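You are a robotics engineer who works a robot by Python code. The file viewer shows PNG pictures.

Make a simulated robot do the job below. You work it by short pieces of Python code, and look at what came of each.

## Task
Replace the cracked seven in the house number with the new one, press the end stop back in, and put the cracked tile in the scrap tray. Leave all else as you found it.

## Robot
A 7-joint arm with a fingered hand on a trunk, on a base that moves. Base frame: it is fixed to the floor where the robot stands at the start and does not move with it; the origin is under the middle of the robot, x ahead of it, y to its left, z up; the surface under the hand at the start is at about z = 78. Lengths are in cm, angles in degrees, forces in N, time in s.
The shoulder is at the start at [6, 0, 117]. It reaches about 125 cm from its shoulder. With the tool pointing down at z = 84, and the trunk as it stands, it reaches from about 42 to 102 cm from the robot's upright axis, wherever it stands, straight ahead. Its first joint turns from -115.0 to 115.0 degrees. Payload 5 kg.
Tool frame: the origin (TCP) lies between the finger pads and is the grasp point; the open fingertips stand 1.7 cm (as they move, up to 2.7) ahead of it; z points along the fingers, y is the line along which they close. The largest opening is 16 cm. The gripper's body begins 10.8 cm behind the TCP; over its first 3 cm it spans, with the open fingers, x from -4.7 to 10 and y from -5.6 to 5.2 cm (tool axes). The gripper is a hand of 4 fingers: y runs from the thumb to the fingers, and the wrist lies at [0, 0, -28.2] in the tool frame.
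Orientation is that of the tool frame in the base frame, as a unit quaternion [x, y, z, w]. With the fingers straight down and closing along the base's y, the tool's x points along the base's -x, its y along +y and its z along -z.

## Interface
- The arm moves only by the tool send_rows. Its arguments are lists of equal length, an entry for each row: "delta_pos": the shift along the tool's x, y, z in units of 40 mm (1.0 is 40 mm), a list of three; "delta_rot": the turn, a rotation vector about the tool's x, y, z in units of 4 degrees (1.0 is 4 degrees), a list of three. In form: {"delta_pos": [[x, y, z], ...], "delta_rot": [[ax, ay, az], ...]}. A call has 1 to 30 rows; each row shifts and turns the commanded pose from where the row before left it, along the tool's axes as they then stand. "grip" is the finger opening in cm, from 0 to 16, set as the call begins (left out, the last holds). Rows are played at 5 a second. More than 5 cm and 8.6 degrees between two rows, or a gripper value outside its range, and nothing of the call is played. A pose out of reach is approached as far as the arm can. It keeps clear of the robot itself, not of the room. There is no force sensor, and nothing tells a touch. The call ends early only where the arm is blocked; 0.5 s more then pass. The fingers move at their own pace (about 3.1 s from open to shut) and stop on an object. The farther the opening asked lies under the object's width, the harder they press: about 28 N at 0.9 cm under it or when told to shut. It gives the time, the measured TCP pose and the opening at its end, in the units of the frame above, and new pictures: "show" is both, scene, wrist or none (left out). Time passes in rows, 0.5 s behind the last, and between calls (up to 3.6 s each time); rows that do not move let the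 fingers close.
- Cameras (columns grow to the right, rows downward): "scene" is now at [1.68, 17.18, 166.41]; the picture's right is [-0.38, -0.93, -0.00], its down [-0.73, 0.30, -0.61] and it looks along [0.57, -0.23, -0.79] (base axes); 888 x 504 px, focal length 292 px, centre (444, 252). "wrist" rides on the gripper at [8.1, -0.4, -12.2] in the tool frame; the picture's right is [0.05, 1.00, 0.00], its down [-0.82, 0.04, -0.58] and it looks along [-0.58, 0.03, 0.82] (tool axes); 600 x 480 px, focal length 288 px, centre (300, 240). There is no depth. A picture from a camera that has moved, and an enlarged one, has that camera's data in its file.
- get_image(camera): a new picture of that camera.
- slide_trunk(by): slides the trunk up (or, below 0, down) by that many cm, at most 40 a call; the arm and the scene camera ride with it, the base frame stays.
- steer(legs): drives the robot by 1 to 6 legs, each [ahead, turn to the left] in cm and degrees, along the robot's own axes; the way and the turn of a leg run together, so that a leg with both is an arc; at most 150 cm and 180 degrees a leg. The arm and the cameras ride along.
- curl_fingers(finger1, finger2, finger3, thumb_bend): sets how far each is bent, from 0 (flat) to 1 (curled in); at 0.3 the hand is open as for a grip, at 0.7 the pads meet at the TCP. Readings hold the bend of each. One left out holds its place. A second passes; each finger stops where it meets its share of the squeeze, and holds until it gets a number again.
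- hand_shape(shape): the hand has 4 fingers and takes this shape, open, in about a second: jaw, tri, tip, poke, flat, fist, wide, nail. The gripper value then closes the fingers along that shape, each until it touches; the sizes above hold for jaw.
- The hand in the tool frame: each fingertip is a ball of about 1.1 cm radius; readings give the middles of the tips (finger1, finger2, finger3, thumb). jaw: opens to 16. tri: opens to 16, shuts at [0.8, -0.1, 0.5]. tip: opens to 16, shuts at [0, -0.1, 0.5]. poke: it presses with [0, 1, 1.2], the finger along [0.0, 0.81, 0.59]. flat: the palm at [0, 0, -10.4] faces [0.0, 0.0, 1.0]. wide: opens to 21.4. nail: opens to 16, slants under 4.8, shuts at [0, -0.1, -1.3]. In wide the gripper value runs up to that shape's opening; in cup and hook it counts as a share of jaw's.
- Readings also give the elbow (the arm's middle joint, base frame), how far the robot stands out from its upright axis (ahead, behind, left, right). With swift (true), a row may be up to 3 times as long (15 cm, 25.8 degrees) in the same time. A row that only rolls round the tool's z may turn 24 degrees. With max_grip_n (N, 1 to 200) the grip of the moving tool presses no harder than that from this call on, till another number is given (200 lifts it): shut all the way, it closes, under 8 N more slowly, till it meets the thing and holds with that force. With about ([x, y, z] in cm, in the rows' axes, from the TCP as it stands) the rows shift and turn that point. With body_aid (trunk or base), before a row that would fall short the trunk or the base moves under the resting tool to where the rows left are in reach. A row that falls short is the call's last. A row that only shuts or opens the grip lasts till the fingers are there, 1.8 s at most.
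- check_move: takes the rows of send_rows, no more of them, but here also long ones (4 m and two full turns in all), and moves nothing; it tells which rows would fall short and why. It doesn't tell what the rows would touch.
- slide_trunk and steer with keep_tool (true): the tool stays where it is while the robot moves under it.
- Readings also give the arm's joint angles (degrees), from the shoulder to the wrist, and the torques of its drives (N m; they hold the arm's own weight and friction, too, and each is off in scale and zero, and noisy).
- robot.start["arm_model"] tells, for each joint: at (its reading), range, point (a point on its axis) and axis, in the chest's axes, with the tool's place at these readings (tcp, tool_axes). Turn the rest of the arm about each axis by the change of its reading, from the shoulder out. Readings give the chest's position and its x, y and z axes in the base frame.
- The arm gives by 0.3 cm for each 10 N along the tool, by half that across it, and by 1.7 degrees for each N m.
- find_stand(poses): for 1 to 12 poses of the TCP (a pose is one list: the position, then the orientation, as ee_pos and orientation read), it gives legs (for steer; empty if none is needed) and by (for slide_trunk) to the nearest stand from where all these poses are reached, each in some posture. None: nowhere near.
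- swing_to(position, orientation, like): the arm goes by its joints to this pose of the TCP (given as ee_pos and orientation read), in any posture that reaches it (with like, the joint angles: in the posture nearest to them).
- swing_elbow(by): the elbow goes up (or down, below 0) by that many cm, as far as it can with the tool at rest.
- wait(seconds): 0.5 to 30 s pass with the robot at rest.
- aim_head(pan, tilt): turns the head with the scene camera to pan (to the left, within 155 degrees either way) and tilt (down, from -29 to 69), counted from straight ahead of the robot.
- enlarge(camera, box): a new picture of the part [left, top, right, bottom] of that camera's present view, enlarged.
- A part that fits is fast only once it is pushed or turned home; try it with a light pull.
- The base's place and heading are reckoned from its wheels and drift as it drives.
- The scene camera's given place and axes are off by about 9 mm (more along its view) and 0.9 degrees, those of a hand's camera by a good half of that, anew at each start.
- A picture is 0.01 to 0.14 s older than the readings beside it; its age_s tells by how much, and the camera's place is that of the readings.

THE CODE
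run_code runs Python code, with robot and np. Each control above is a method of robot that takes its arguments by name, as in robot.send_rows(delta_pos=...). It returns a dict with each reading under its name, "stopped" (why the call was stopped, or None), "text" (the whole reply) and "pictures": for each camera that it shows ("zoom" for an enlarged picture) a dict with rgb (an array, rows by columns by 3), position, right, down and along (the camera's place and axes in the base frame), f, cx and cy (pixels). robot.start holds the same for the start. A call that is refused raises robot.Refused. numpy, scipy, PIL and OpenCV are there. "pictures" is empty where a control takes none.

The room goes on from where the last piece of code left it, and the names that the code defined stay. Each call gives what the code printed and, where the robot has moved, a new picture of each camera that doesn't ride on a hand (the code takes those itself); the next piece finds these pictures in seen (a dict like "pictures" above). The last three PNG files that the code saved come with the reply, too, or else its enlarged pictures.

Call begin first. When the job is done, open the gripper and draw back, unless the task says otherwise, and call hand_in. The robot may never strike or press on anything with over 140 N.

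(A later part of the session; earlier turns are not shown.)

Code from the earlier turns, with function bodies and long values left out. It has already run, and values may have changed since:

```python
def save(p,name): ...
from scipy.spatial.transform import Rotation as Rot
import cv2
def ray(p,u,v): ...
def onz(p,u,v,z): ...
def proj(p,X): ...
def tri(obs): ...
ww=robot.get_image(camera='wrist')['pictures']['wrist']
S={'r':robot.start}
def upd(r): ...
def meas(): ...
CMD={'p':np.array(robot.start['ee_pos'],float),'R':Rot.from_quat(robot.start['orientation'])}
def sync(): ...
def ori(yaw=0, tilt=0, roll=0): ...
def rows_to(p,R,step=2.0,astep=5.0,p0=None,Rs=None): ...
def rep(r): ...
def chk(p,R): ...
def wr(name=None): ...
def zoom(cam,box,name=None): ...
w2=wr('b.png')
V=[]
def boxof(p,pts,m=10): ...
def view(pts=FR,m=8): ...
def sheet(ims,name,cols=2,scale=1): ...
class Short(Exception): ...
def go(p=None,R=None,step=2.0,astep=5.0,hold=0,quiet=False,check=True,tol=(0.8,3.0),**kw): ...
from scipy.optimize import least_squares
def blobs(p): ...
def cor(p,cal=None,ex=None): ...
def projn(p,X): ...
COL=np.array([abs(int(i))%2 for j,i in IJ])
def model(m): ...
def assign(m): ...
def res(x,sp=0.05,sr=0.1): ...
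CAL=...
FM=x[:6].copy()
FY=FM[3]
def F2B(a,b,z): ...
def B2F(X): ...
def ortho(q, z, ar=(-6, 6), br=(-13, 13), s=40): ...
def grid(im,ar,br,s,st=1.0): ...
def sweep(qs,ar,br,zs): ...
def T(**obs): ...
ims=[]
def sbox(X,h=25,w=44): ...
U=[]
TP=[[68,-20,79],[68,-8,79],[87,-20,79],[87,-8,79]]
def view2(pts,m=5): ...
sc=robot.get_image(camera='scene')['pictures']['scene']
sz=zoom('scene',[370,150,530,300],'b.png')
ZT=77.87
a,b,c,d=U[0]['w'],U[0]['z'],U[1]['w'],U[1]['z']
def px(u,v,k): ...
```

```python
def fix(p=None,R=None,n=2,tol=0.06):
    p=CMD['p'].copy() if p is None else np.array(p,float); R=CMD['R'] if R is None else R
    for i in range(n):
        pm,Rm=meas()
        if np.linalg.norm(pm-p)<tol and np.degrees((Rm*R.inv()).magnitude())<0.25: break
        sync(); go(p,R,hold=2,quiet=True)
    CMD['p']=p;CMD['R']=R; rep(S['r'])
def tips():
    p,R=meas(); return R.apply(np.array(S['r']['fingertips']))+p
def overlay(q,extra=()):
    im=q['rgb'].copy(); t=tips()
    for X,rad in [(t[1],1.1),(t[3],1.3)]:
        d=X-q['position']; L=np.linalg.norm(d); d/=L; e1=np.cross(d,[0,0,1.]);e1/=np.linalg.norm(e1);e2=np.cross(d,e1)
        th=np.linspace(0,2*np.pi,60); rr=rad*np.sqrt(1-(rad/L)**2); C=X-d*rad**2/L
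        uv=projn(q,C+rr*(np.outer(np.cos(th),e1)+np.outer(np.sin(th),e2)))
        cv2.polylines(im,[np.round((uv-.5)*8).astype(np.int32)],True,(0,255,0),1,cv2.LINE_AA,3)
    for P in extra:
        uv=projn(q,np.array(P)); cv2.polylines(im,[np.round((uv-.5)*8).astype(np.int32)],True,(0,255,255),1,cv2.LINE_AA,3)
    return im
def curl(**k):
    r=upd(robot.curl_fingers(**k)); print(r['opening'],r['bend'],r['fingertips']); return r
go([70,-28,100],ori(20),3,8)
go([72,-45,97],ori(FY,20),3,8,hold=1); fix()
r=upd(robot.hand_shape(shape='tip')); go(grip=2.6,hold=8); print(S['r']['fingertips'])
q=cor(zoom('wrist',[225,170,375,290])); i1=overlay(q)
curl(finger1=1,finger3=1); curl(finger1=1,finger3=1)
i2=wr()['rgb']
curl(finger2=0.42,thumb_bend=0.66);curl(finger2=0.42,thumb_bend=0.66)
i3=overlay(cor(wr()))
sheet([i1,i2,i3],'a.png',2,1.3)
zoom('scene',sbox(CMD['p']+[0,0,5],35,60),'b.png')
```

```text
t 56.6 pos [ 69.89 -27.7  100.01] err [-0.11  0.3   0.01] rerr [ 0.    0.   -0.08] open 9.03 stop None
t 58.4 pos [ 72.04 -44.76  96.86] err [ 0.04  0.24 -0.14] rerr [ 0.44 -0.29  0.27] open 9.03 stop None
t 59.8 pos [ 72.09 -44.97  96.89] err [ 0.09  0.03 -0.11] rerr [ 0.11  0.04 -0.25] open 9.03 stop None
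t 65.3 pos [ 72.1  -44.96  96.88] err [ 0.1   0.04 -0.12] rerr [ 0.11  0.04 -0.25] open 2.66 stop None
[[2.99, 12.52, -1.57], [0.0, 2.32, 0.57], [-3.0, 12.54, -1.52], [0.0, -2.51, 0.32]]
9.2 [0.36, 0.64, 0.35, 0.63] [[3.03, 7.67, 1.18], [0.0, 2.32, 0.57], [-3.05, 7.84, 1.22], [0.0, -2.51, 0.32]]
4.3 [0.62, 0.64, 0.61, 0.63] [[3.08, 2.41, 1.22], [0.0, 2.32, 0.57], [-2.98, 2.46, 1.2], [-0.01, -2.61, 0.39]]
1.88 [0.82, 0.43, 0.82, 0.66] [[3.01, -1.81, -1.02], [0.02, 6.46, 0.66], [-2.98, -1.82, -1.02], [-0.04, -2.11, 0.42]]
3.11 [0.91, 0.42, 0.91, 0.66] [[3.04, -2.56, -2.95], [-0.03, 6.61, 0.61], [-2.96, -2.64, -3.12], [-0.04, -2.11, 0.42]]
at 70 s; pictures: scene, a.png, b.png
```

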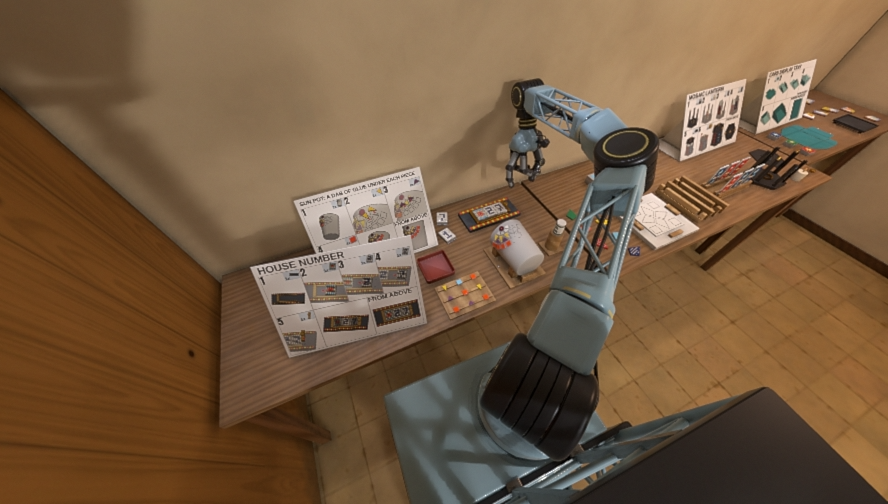

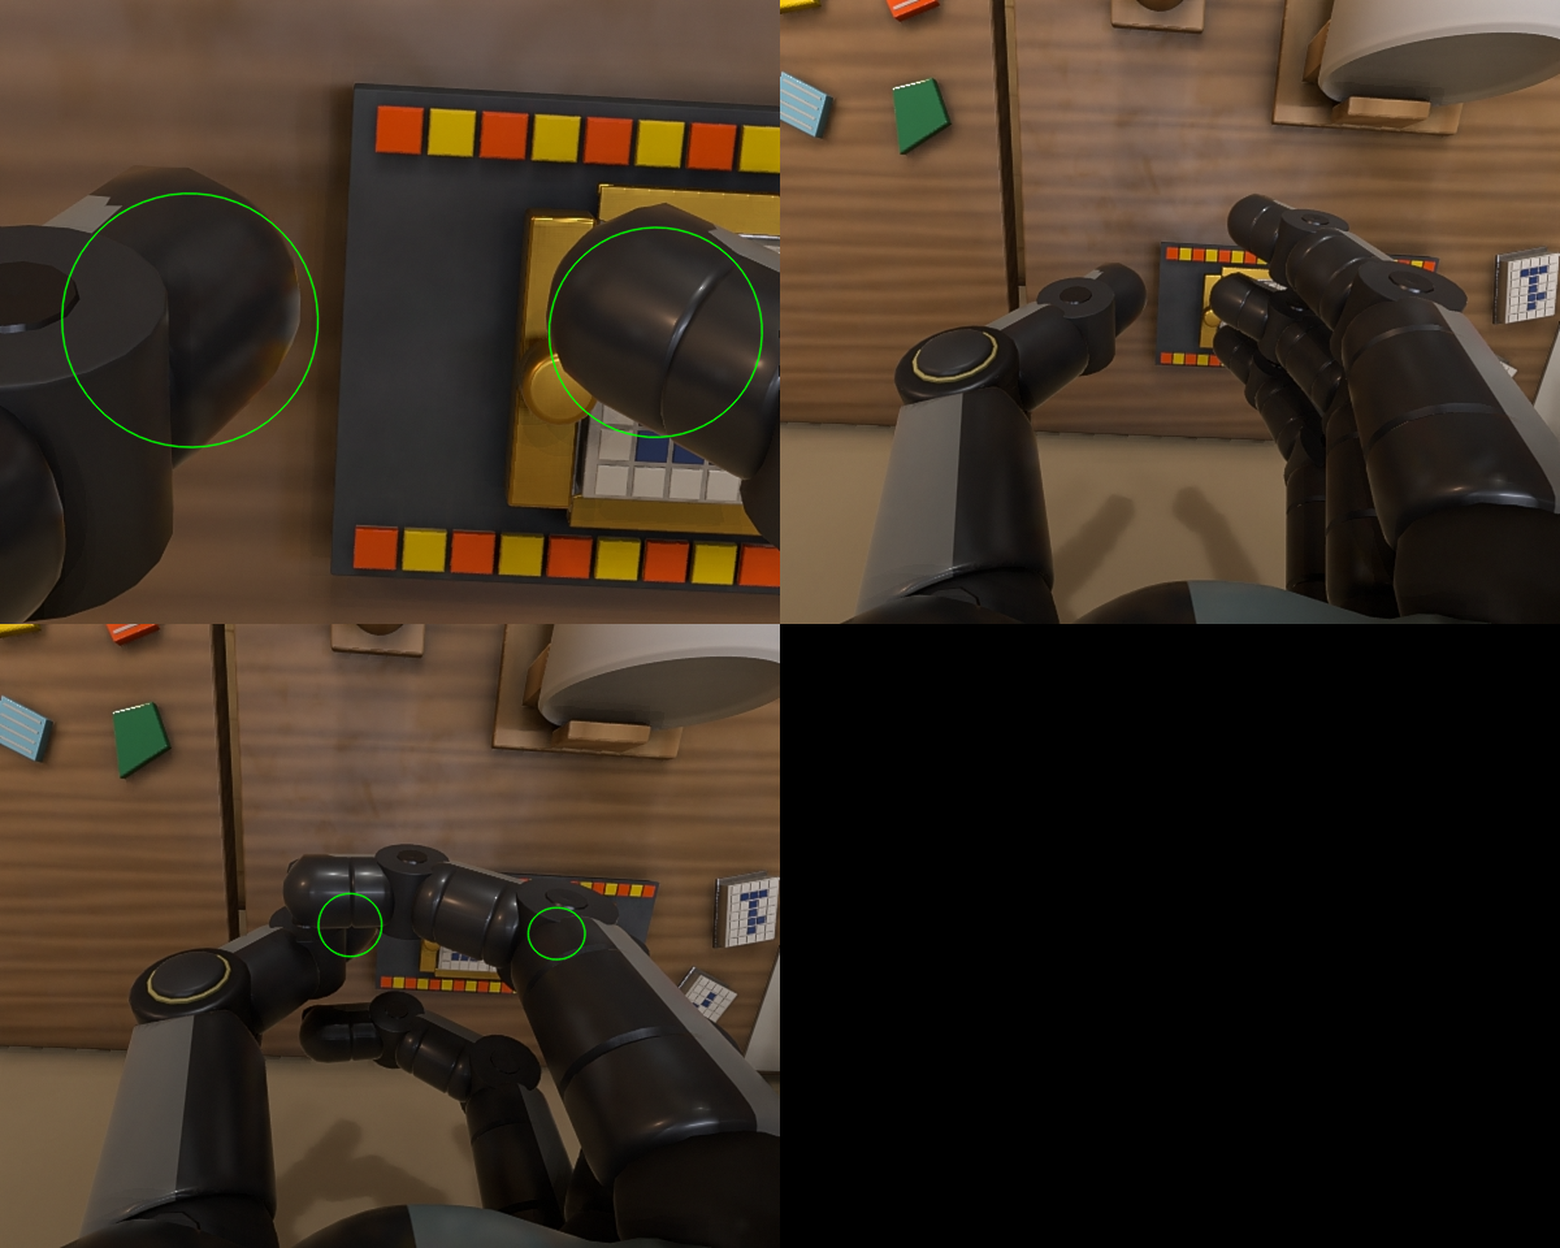

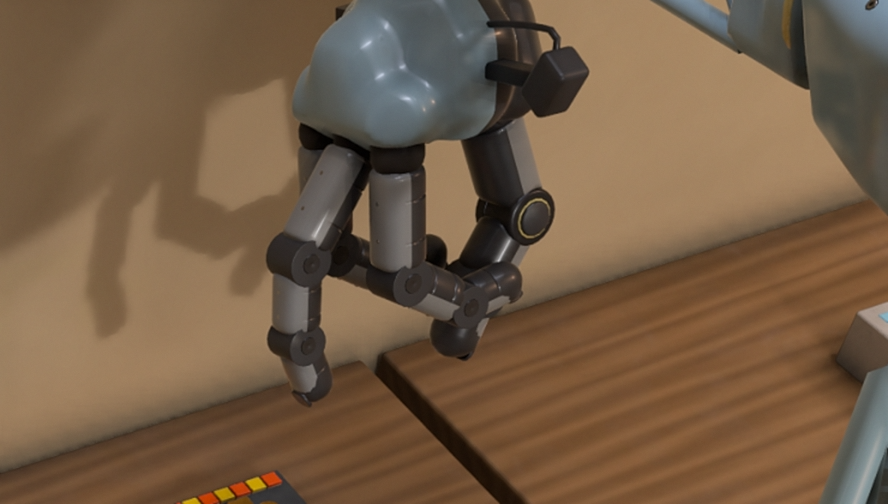

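```python
go(grip=16,hold=6,quiet=True)
r=upd(robot.hand_shape(shape='tip')); go(grip=3.0,hold=12); print(S['r']['fingertips'])
RK=ori(FY,0,2.5)
K=F2B(0,-7.6,82.23); print(K)
go([K[0],K[1],88],RK,2,5,hold=1); fix()
go([K[0],K[1],84.8],RK,1,5,hold=2); fix()
def circ(c,rad,n=40):
    th=np.linspace(0,2*np.pi,n,endpoint=False); return np.array(c)+rad*np.c_[np.cos(th),np.sin(th),0*th]
def rect(a0,a1,b0,b1,z): return [F2B(a0,b0,z),F2B(a1,b0,z),F2B(a1,b1,z),F2B(a0,b1,z)]
q=cor(zoom('wrist',[210,120,390,264]))
print([B2F(t) for t in tips()])
sheet([overlay(q,[circ(K,0.8),rect(-3.2,3.2,-8.27,-6.95,80.6),rect(-2.87,2.87,-6.7,-2.25,80.78)]),wr()],'a.png',2,1.4)
zoom('scene',sbox(K+[0,0,1],20,35),'b.png')
```

```text
t 79.9 pos [ 72.1  -44.96  96.88] err [ 0.1   0.04 -0.12] rerr [ 0.11  0.04 -0.25] open 2.95 stop None
[[2.98, 12.36, -1.53], [-0.04, 2.5, 0.54], [-3.02, 12.5, -1.5], [0.02, -2.82, 0.4]]
[ 76.33 -41.32  82.23]
t 81.7 pos [ 76.22 -41.41  87.95] err [-0.11 -0.09 -0.05] rerr [ 0.01  0.42 -0.37] open 2.95 stop None
t 83.0 pos [ 76.17 -41.14  87.93] err [-0.16  0.18 -0.07] rerr [-0.21 -0.17  0.19] open 2.95 stop None
t 84.3 pos [ 76.26 -41.11  84.59] err [-0.07  0.21 -0.21] rerr [-0.21 -0.17  0.19] open 2.95 stop None
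t 85.8 pos [ 76.39 -41.31  84.77] err [ 0.06  0.01 -0.03] rerr [0.01 0.29 0.09] open 2.95 stop None
[array([-2.93,  4.69, 86.86]), array([ 0.09, -5.07, 84.34]), array([ 3.07,  4.84, 86.8 ]), array([  0.04, -10.39,  84.25])]
at 86 s; pictures: scene, a.png, b.png
```

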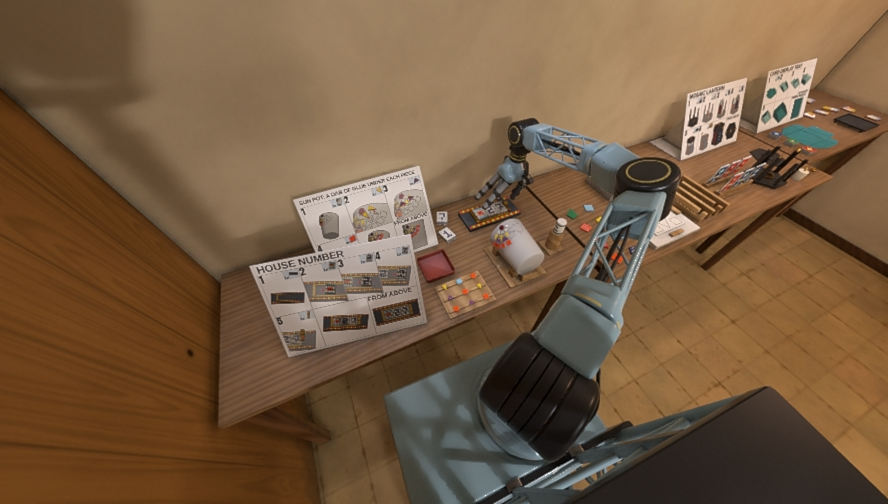

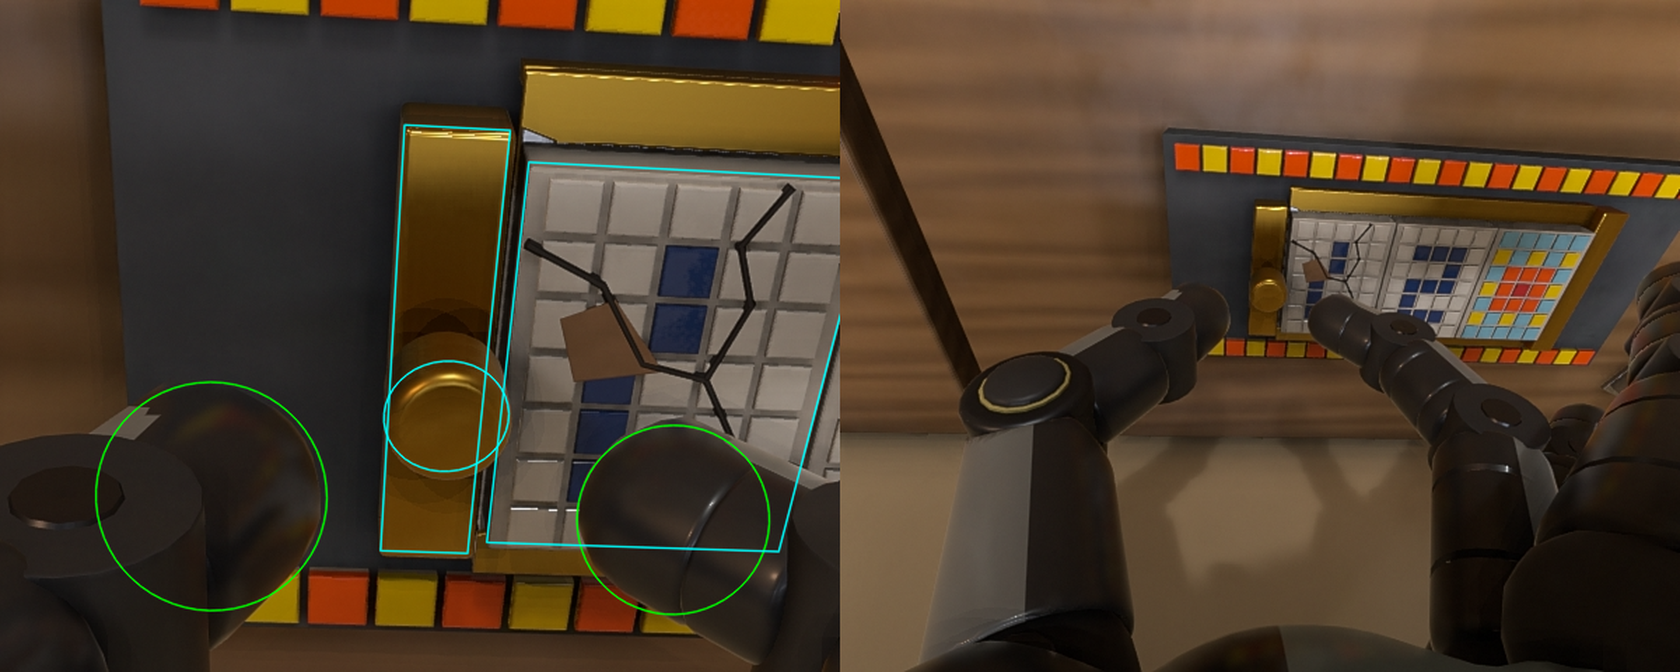

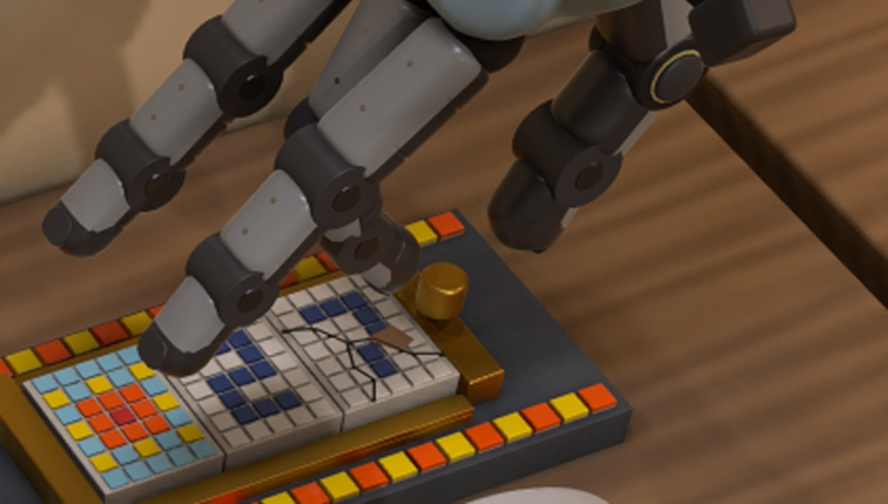

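```python
np.set_printoptions(precision=3,suppress=True)
for v in V[:12]:
    M=np.array([v['z']['right'],v['z']['down'],v['z']['along']]).T
    print(v['R'].inv().apply(np.array(v['z']['position'])-v['p']), (v['R'].inv()*Rot.from_matrix(M)).as_euler('xyz',degrees=True))
np.set_printoptions(precision=2,suppress=True)
def st():
    r=S['r']; p,R=meas(); t=tips()
    print('cmd',B2F(CMD['p']),'err',p-CMD['p'],'f',B2F(t[1]),'th',B2F(t[3]),'op',r['opening'],'tq',r['joint torques'])
st()
for z in (83.6,83.0,82.8,82.65,82.5):
    go([K[0],K[1],z],step=0.6,hold=1,quiet=True); st()
```

```text
[  8.124  -0.526 -12.135] [-35.423  -0.057  87.054]
[  7.972  -0.423 -12.226] [-35.204  -0.066  86.987]
[  8.175  -0.381 -12.228] [-35.347  -0.076  86.945]
[  8.344  -0.382 -12.394] [-35.153   0.078  87.085]
[  8.149  -0.473 -12.247] [-35.244  -0.063  86.98 ]
[  8.198  -0.204 -12.209] [-35.249  -0.16   87.014]
[  8.12   -0.548 -12.277] [-35.383   0.049  87.045]
[  8.129  -0.522 -12.3  ] [-35.146  -0.048  87.044]
[  8.122  -0.454 -12.172] [-35.352  -0.17   87.109]
[  8.146  -0.352 -12.21 ] [-35.17  -0.08  87.01]
[  8.158  -0.519 -12.222] [-35.242   0.083  86.99 ]
[  8.065  -0.446 -12.215] [-35.27    0.16   87.056]
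cmd [ 0.  -7.6 84.8] err [ 0.06  0.01 -0.03] f [ 0.09 -5.07 84.34] th [  0.04 -10.39  84.25] op 2.95 tq [-0.66, -42.04, 16.77, -5.24, 0.27, -0.11, 0.08]
cmd [ 0.  -7.6 83.6] err [ 0.02 -0.06  0.02] f [ 0.05 -5.14 83.19] th [ -0.   -10.46  83.1 ] op 2.95 tq [-1.09, -42.41, 15.74, -4.86, 0.15, -0.09, 0.13]
cmd [ 0.  -7.6 83. ] err [ 0.02 -0.09  0.2 ] f [ 0.05 -5.17 82.77] th [ -0.   -10.49  82.68] op 2.95 tq [-0.72, -42.58, 16.14, -4.46, 0.26, -0.11, 0.22]
cmd [ 0.  -7.6 82.8] err [-0.08 -0.18  0.01] f [-0.06 -5.25 82.38] th [ -0.11 -10.57  82.29] op 2.95 tq [-1.15, -43.18, 17.46, -5.2, 0.46, 0.08, 0.09]
cmd [ 0.   -7.6  82.65] err [-0.04 -0.06  0.18] f [-0.01 -5.13 82.4 ] th [ -0.06 -10.45  82.31] op 2.95 tq [-1.09, -42.88, 17.61, -5.0, 0.45, 0.1, 0.03]
cmd [ 0.  -7.6 82.5] err [ 0.01 -0.12  0.38] f [ 0.04 -5.19 82.46] th [ -0.01 -10.51  82.35] op 2.98 tq [-0.91, -39.93, 14.59, -5.17, 0.17, 0.0, -0.16]
at 89 s; pictures: scene
```

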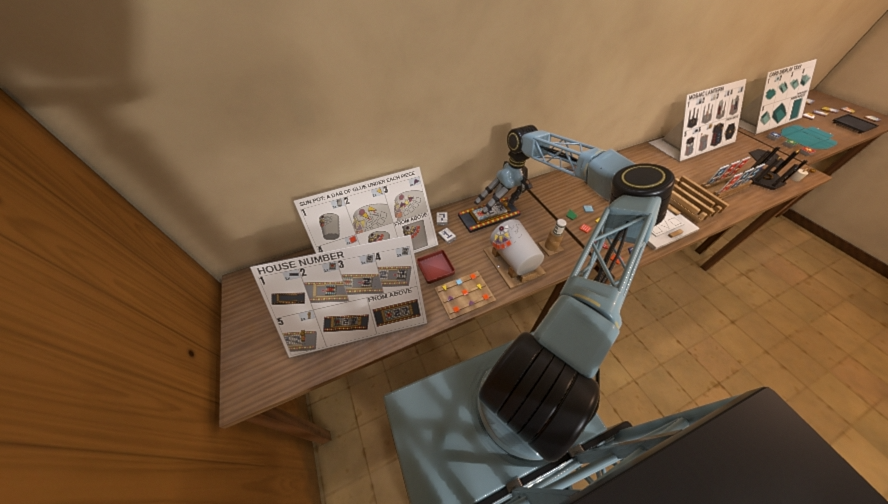

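```python
Ms=[];Ps=[]
for v in V:
    M=np.array([v['z']['right'],v['z']['down'],v['z']['along']]).T
    Ps.append(v['R'].inv().apply(np.array(v['z']['position'])-v['p'])); Ms.append((v['R'].inv()*Rot.from_matrix(M)).as_quat())
MP0=np.mean(Ps,0); MR0=Rot.from_quat(Ms).mean()
MP=MP0+MR0.apply(CAL[:3]); MR=MR0*Rot.from_rotvec(np.radians(CAL[3:]))
print(MP,MR.as_euler('xyz',degrees=True))
def camat(pic,p,R):
    M=(R*MR).as_matrix(); q=dict(pic); q.update(position=p+R.apply(MP),right=M[:,0],down=M[:,1],along=M[:,2]); return q
def blobs2(q):
    hsv=cv2.cvtColor(q['rgb'],cv2.COLOR_RGB2HSV).astype(int);H,Sa,Vv=hsv[...,0],hsv[...,1],hsv[...,2]
    P=model(FM); out=[]
    for c,m in ((0,(H<=11)&(Sa>170)&(Vv>70)),(1,(H>=22)&(H<=32)&(Sa>170)&(Vv>70))):
        m=cv2.morphologyEx(m.astype(np.uint8),cv2.MORPH_OPEN,np.ones((3,3)))
        n,l,s_,ce=cv2.connectedComponentsWithStats(m,connectivity=4)
        for i in range(1,n):
            if s_[i,4]<40: continue
            ys,xs=np.nonzero(l==i)
            if xs.min()==0 or ys.min()==0 or xs.max()==m.shape[1]-1 or ys.max()==m.shape[0]-1: continue
            d=np.array(q['along'])+np.outer((xs+.5-q['cx'])/q['f'],q['right'])+np.outer((ys+.5-q['cy'])/q['f'],q['down'])
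            t=(FM[2]-q['position'][2])/d[:,2]; W=q['position']+d*t[:,None]; ext=np.ptp(W[:,:2],axis=0)
            area=(t**3).sum()/q['f']**2/abs(q['position'][2]-FM[2])
            if 0.8<ext[0]<1.3 and 0.8<ext[1]<1.3 and area>0.72:
                X=onz(q,ce[i][0]+.5,ce[i][1]+.5,FM[2]); dd=np.linalg.norm(P-X,axis=1)+10*(COL!=c); k=dd.argmin()
                if dd[k]<1.0: out.append((k,ce[i][0]+.5,ce[i][1]+.5))
    return np.array(out)
def locate(boxes=((140,40,370,330),(330,40,600,330)),verbose=True):
    # tool pose relative to the (nominal) frame, from border squares
    p0,R0_=meas(); pics=[zoom('wrist',b) for b in boxes]; P=model(FM)
    ob=[blobs2(camat(pc,p0,R0_)) for pc in pics]
    def f(x):
        p=p0+x[:3];R=Rot.from_rotvec(np.radians(x[3:]))*R0_; o=[]
        for pc,a in zip(pics,ob):
            if len(a): o.append((projn(camat(pc,p,R),P[a[:,0].astype(int)])-a[:,1:]).ravel()/0.7)
        return np.concatenate(o+[x[:3]/0.3,x[3:]/0.2])
    s=least_squares(f,np.zeros(6),loss='soft_l1'); p=p0+s.x[:3];R=Rot.from_rotvec(np.radians(s.x[3:]))*R0_
    if verbose: print('locate n',[len(a) for a in ob],'rms',np.sqrt((s.fun[:-6]**2).mean()).round(2),'vs meas',s.x,'vs cmd',p-CMD['p'],np.degrees((R*CMD['R'].inv()).as_rotvec()),'F',B2F(p))
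    return p,R
def overlay2(pic,p,R,extra=()):
    q=camat(pic,p,R); im=q['rgb'].copy(); t=R.apply(np.array(S['r']['fingertips']))+p
    for X,rad in [(t[1],1.1),(t[3],1.3)]:
        d=X-q['position']; L=np.linalg.norm(d); d/=L; e1=np.cross(d,[0,0,1.]);e1/=np.linalg.norm(e1);e2=np.cross(d,e1)
        th=np.linspace(0,2*np.pi,60); rr=rad*np.sqrt(1-(rad/L)**2); C=X-d*rad**2/L
        uv=projn(q,C+rr*(np.outer(np.cos(th),e1)+np.outer(np.sin(th),e2)))
        cv2.polylines(im,[np.round((uv-.5)*8).astype(np.int32)],True,(0,255,0),1,cv2.LINE_AA,3)
    for P in extra:
        uv=projn(q,np.array(P)); cv2.polylines(im,[np.round((uv-.5)*8).astype(np.int32)],True,(0,255,255),1,cv2.LINE_AA,3)
    return im
p,R=locate()
pc=zoom('wrist',[210,130,390,274])
sheet([overlay2(pc,p,R,[circ(K,0.8),rect(-3.2,3.2,-8.27,-6.95,80.6)]),pc],'a.png',2,1.4)
print([B2F(t) for t in R.apply(np.array(S['r']['fingertips']))+p])
zoom('scene',sbox(K+[0,0,0],14,25),'b.png')
```

```text
[  8.38  -0.84 -12.53] [-34.8   -0.32  86.5 ]
locate n [14, 28] rms 0.81 vs meas [ 0.07 -0.08 -0.14 -0.1  -0.03 -0.02] vs cmd [ 0.07 -0.19  0.24] [0.15 0.04 0.06] F [ 0.07 -7.8  82.74]
[array([-2.93,  4.48, 84.84]), array([ 0.1 , -5.27, 82.31]), array([ 3.07,  4.62, 84.81]), array([  0.05, -10.6 ,  82.21])]
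at 89 s; pictures: a.png, b.png
```

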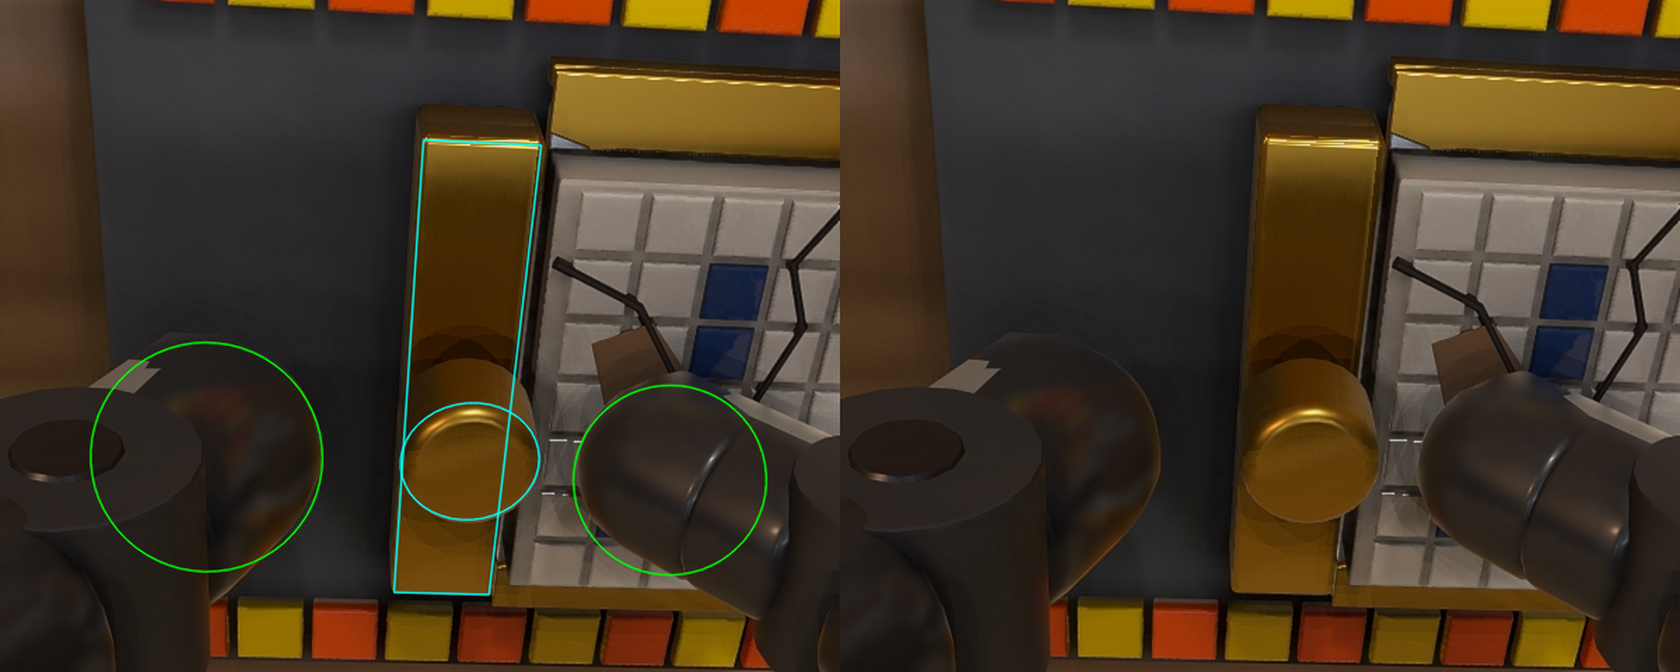

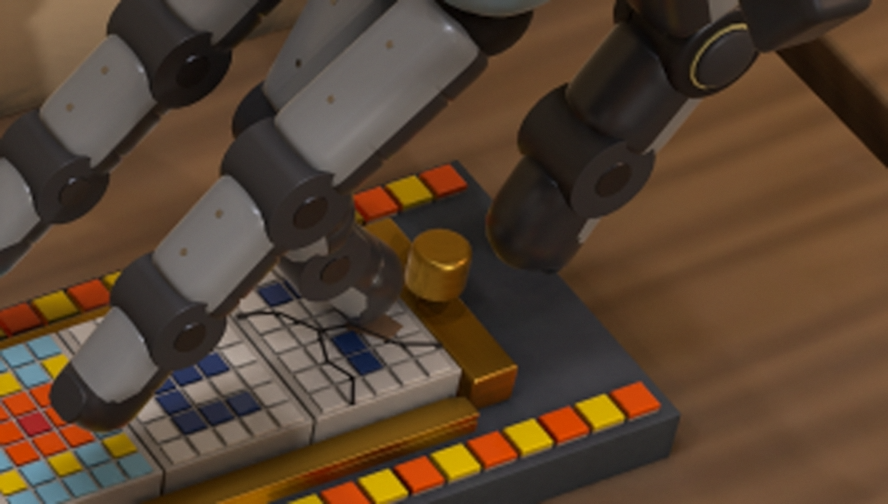

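```python
go([K[0],K[1]+0.1,88],step=1.5)
r=upd(robot.hand_shape(shape='nail')); go(grip=3.0,hold=14); print(S['r']['fingertips'])
RK=ori(FY,0,4)
go([K[0],K[1]+0.1,83],RK,step=1.5,hold=2)
p,R=locate()
pc=zoom('wrist',[190,140,440,340])
sheet([overlay2(pc,p,R,[circ(K,0.8),rect(-3.2,3.2,-8.27,-6.95,80.6)]),wr()],'a.png',2,1.4)
print([B2F(t) for t in R.apply(np.array(S['r']['fingertips']))+p])
zoom('scene',sbox(K+[0,0,1],17,30),'b.png')
```

```text
t 90.3 pos [ 76.35 -41.07  88.13] err [0.02 0.15 0.13] rerr [0.02 0.18 0.2 ] open 2.92 stop None
t 96.7 pos [ 76.31 -41.38  88.14] err [-0.02 -0.16  0.14] rerr [0.01 0.29 0.2 ] open 2.98 stop None
[[2.99, 12.46, -1.43], [0.07, 2.46, -1.24], [-3.02, 12.11, -1.21], [0.1, -2.88, -1.28]]
t 98.3 pos [ 76.46 -41.39  83.11] err [ 0.13 -0.17  0.11] rerr [-0.1  -0.09  0.19] open 2.98 stop None
locate n [11, 24] rms 0.75 vs meas [ 0.07 -0.07 -0.18 -0.08 -0.04 -0.16] vs cmd [ 0.2  -0.24 -0.07] [-0.18 -0.12  0.04] F [ 0.19 -7.75 82.93]
[array([-2.81,  4.59, 85.18]), array([ 0.12, -5.37, 84.33]), array([ 3.2 ,  4.26, 84.95]), array([  0.09, -10.7 ,  84.02])]
at 98 s; pictures: scene, a.png, b.png
```

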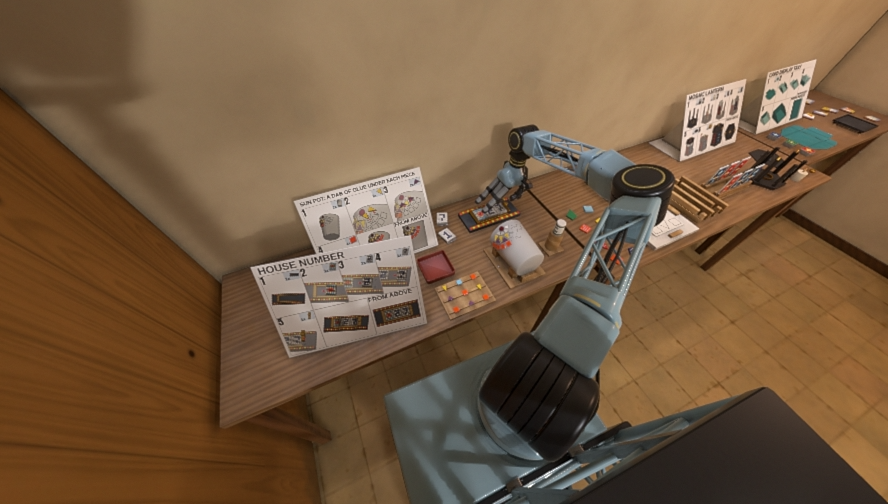

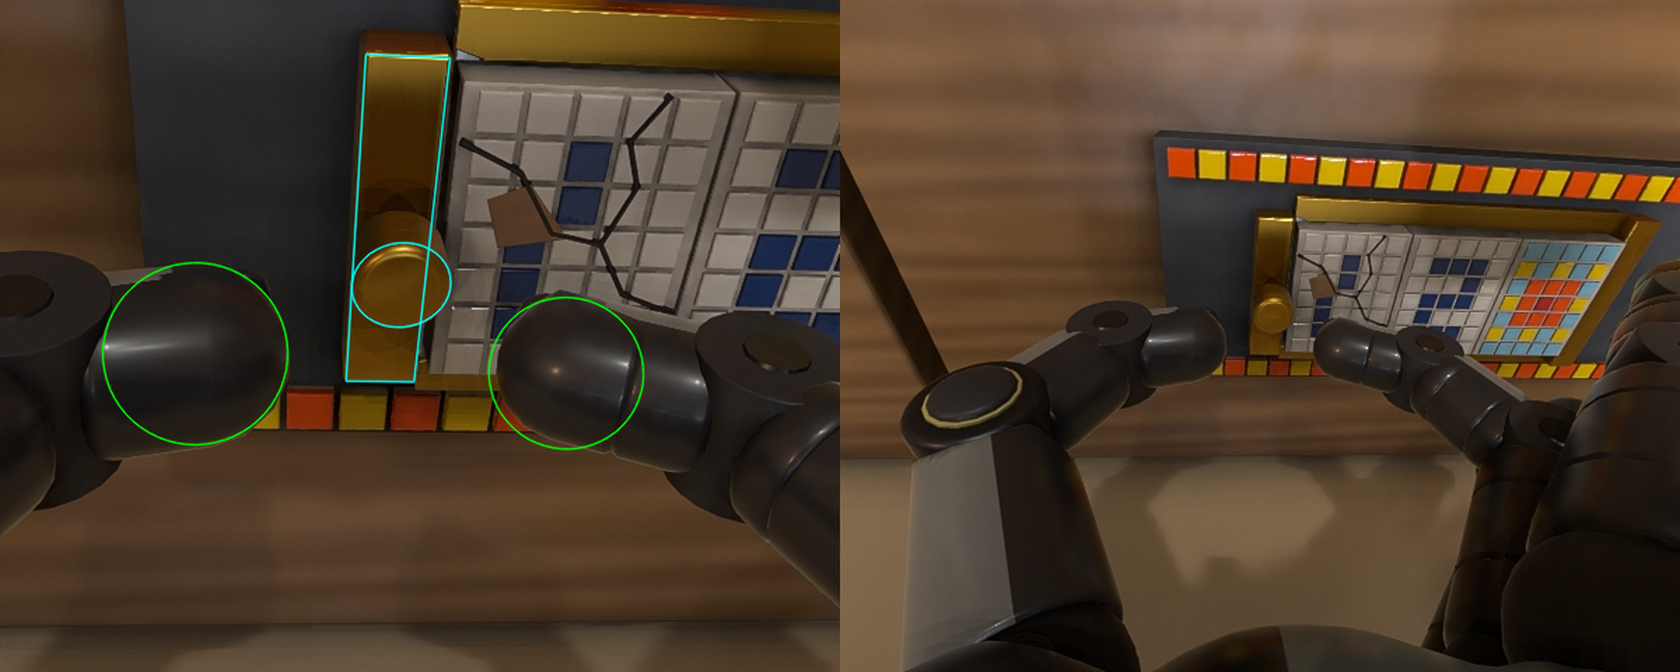

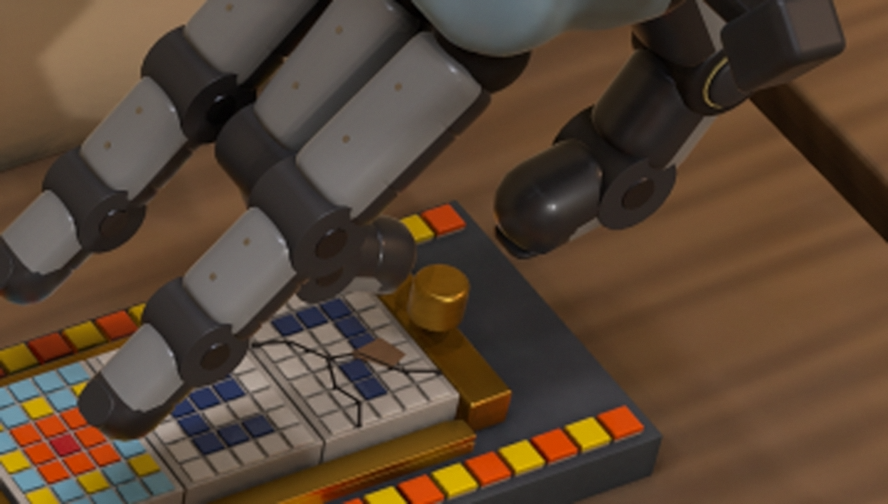

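```python
def dF(da=0,db=0,dz=0): return np.r_[Rot.from_euler('z',FY,degrees=True).apply([da,db,0])[:2],dz]
RK=ori(FY,0,2.5)
go(CMD['p']+dF(-0.1,0.3,-1.2),RK,step=0.6,hold=1,quiet=True); st()
for dz in (-0.5,-0.2,-0.15,-0.15,-0.15):
    go(CMD['p']+[0,0,dz],step=0.6,hold=1,quiet=True); st()
p,R=locate(); print([B2F(t) for t in R.apply(np.array(S['r']['fingertips']))+p])
pc=zoom('wrist',[190,140,440,340])
sheet([overlay2(pc,p,R,[circ(K,0.8),rect(-3.2,3.2,-8.27,-6.95,80.6)]),wr()],'a.png',2,1.4)
```

```text
cmd [-0.1 -7.2 81.8] err [ 0.11 -0.03  0.05] f [-0.06 -4.83 83.19] th [ -0.08 -10.17  83.01] op 2.98 tq [-1.92, -42.33, 17.06, -4.76, 0.29, 0.18, -0.06]
cmd [-0.1 -7.2 81.3] err [ 0.08 -0.06  0.13] f [-0.09 -4.86 82.77] th [ -0.11 -10.2   82.59] op 2.98 tq [-1.55, -42.47, 16.95, -4.94, 0.37, 0.16, 0.13]
cmd [-0.1 -7.2 81.1] err [-0.01 -0.15  0.08] f [-0.19 -4.94 82.52] th [ -0.2  -10.28  82.34] op 2.98 tq [-0.97, -43.51, 17.4, -5.39, 0.25, 0.03, 0.15]
cmd [-0.1  -7.2  80.95] err [ 0.09 -0.15  0.13] f [-0.09 -4.95 82.42] th [ -0.1  -10.29  82.24] op 2.98 tq [-1.31, -41.52, 16.98, -5.13, 0.24, 0.01, -0.04]
cmd [-0.1 -7.2 80.8] err [-0.02 -0.06  0.21] f [-0.19 -4.85 82.35] th [ -0.21 -10.19  82.17] op 2.98 tq [-0.63, -42.68, 16.63, -3.47, 0.3, -0.08, 0.09]
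cmd [-0.1  -7.2  80.65] err [-0.01 -0.1   0.22] f [-0.19 -4.89 82.21] th [ -0.2  -10.23  82.03] op 2.99 tq [0.17, -40.56, 17.2, -3.83, 0.37, -0.12, -0.01]
locate n [14, 19] rms 0.97 vs meas [ 0.05 -0.03 -0.13  0.11  0.01 -0.12] vs cmd [ 0.04 -0.13  0.09] [-0.1   0.18  0.08] F [-0.06 -7.33 80.74]
[array([-3.06,  5.05, 82.71]), array([-0.13, -4.92, 82.09]), array([ 2.95,  4.72, 82.45]), array([ -0.16, -10.26,  81.9 ])]
at 102 s; pictures: scene, a.png
```

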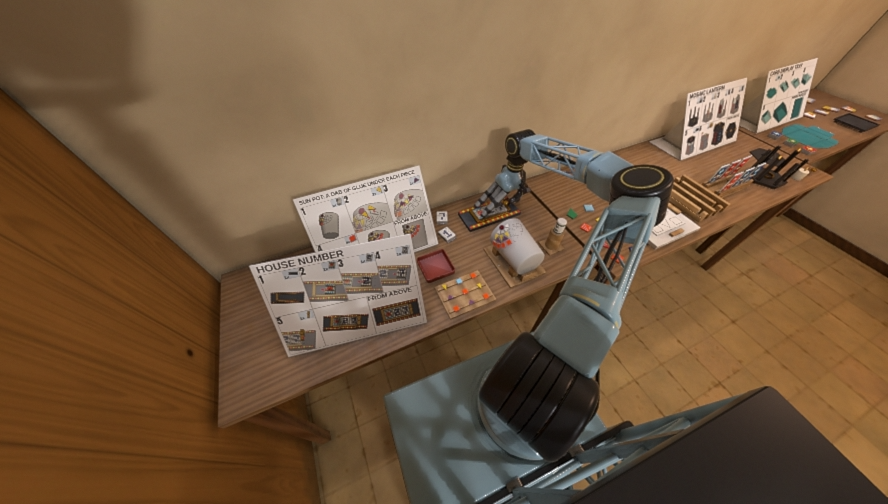

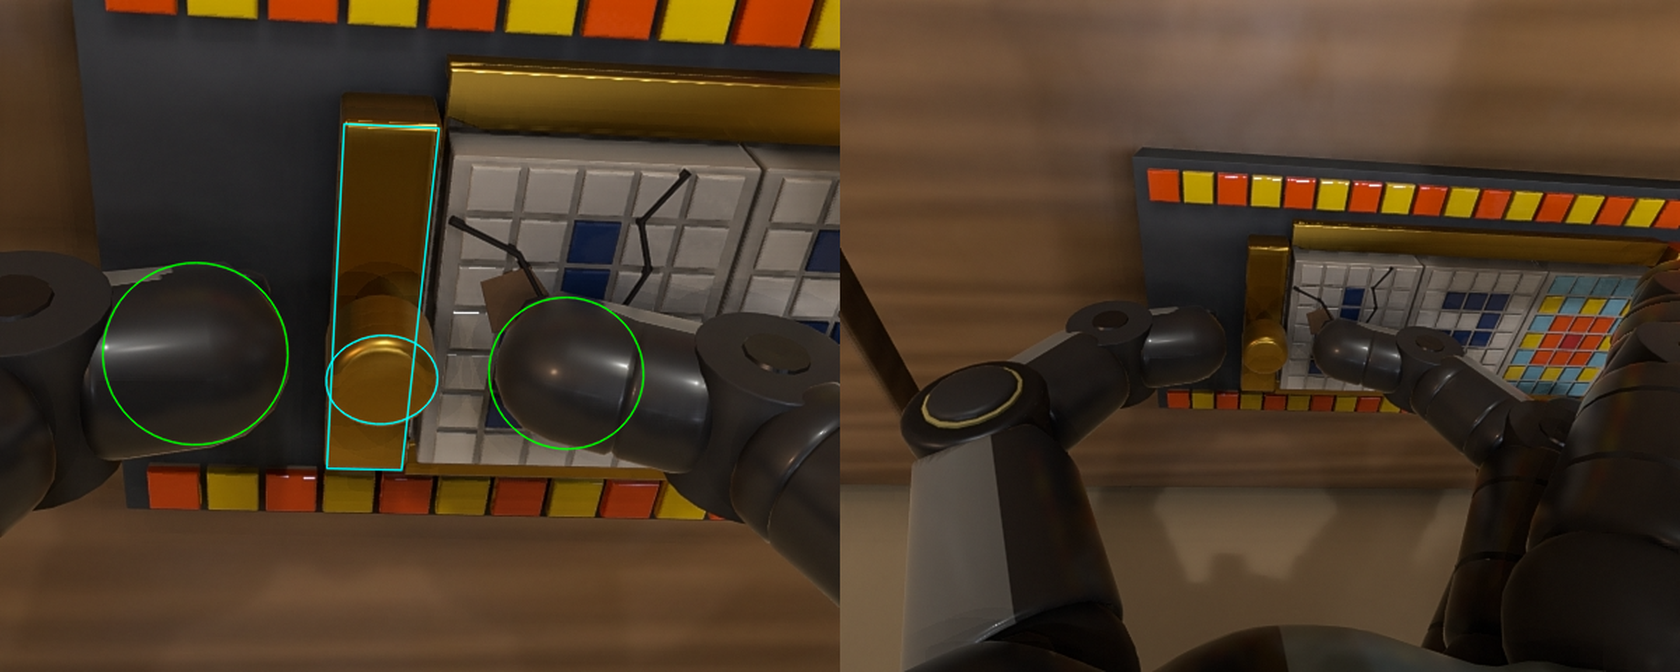

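```python
go(CMD['p']+dF(0.12,-0.1,0.03),hold=1,quiet=True); st()
go(grip=0,hold=8,quiet=True,max_grip_n=28); st(); print(S['r']['fingertips'])
pg,Rg=locate(); print([B2F(t) for t in Rg.apply(np.array(S['r']['fingertips']))+pg])
CMDg=(CMD['p'].copy(),CMD['R'])
pcg=zoom('wrist',[190,140,440,340])
sheet([overlay2(pcg,pg,Rg,[circ(K,0.8),rect(-3.2,3.2,-8.27,-6.95,80.6)]),pcg],'a.png',2,1.4)
zoom('scene',sbox(K+[0,0,0],14,25),'b.png')
```

```text
cmd [ 0.02 -7.3  80.68] err [-0.09 -0.04  0.27] f [-0.14 -4.93 82.29] th [ -0.15 -10.26  82.11] op 3.0 tq [-1.57, -42.2, 15.69, -5.65, 0.28, -0.01, -0.21]
cmd [ 0.02 -7.3  80.68] err [-0.01  0.08  0.25] f [ 0.   -5.95 82.34] th [-0.   -9.16 82.22] op 0.91 tq [0.52, -40.94, 13.63, -6.23, -0.87, 0.25, -0.06]
[[2.97, 10.91, -0.31], [0.02, 1.35, -1.33], [-2.99, 11.07, -0.37], [0.03, -1.86, -1.41]]
locate n [12, 18] rms 0.93 vs meas [ 0.03 -0.08 -0.07  0.1   0.04 -0.16] vs cmd [0.02 0.   0.18] [ 1.16  0.12 -0.07] F [ 0.05 -7.3  80.86]
[array([-2.91,  3.57, 81.87]), array([ 0.03, -6.04, 82.27]), array([ 3.05,  3.72, 81.93]), array([ 0.02, -9.25, 82.14])]
at 106 s; pictures: scene, a.png, b.png
```

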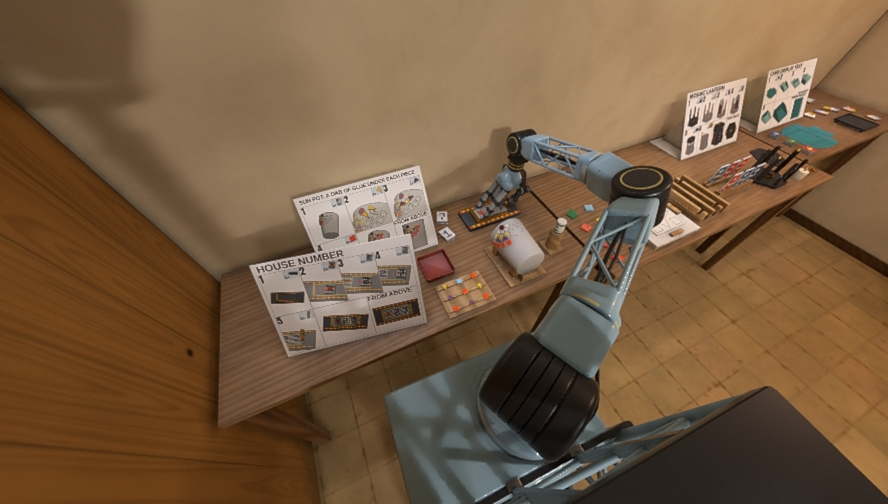

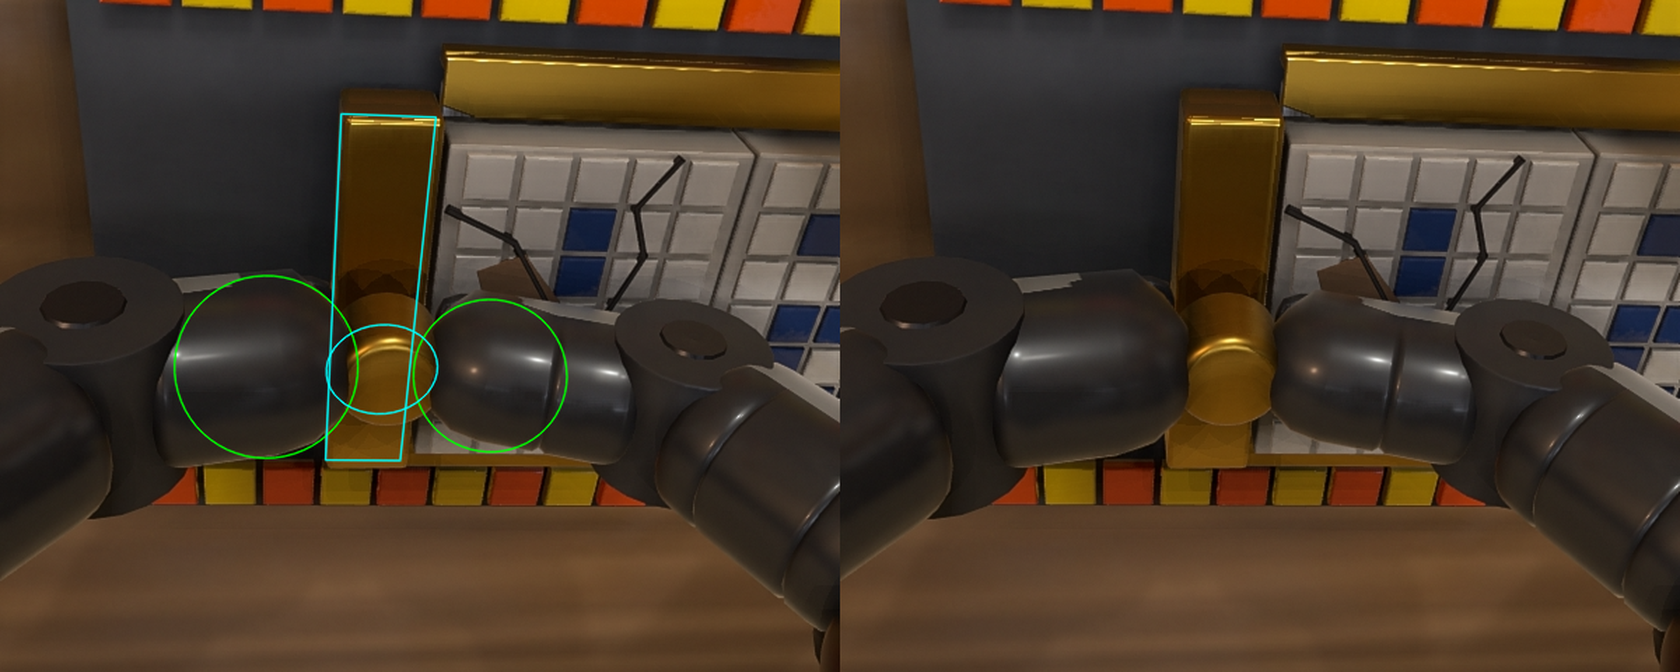

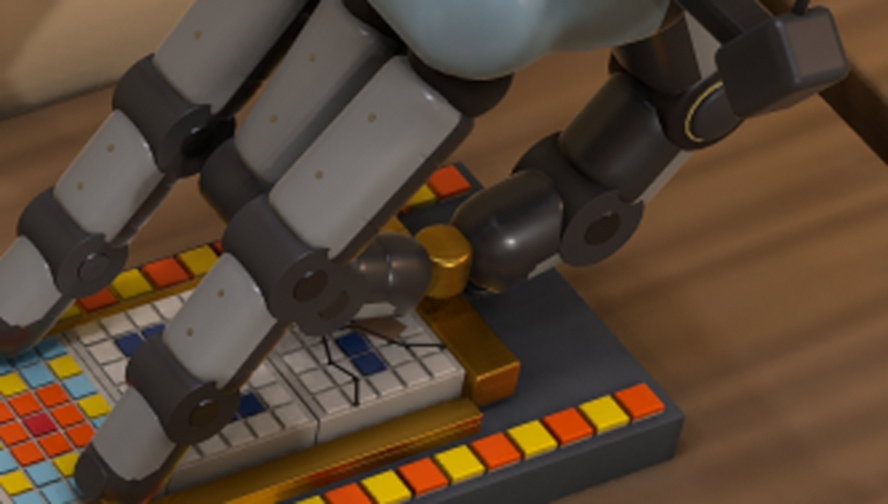

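```python
ims=[pcg]
for dz in (0.3,0.3,0.3):
    go(CMD['p']+[0,0,dz],step=0.15,hold=1,quiet=True); st(); print(S['r']['fingertips'])
    ims.append(zoom('wrist',[190,140,440,340]))
sheet(ims,'a.png',2,1.3)
zoom('scene',sbox(K+[0,0,0],14,25),'b.png')
p,R=locate()
```

```text
cmd [ 0.02 -7.3  80.98] err [0.08 0.07 0.19] f [ 0.09 -5.96 82.57] th [ 0.09 -9.17 82.47] op 0.91 tq [-0.13, -43.04, 15.5, -5.21, -0.84, -0.19, 0.04]
[[3.05, 10.82, -0.2], [0.02, 1.35, -1.33], [-2.97, 10.85, -0.26], [0.03, -1.86, -1.41]]
cmd [ 0.02 -7.3  81.28] err [0.01 0.07 0.28] f [ 0.03 -5.95 82.96] th [ 0.02 -9.16 82.87] op 0.92 tq [-0.16, -42.25, 14.91, -5.13, -0.39, 0.13, 0.11]
[[2.95, 10.17, 0.09], [0.02, 1.35, -1.33], [-2.99, 10.62, 0.07], [0.03, -1.86, -1.41]]
cmd [ 0.02 -7.3  81.58] err [ 0.08 -0.03  0.15] f [ 0.09 -6.05 83.12] th [ 0.09 -9.26 83.05] op 0.92 tq [0.72, -42.3, 15.32, -6.12, -0.34, 0.05, 0.09]
[[2.98, 9.98, 0.25], [0.02, 1.35, -1.33], [-2.99, 10.62, 0.07], [0.03, -1.86, -1.41]]
locate n [11, 17] rms 0.92 vs meas [-0.08 -0.02 -0.16  0.11 -0.02 -0.12] vs cmd [ 0.01 -0.05 -0.01] [ 0.36  0.28 -0.03] F [ 0.03 -7.35 81.57]
at 108 s; pictures: scene, a.png, b.png
```

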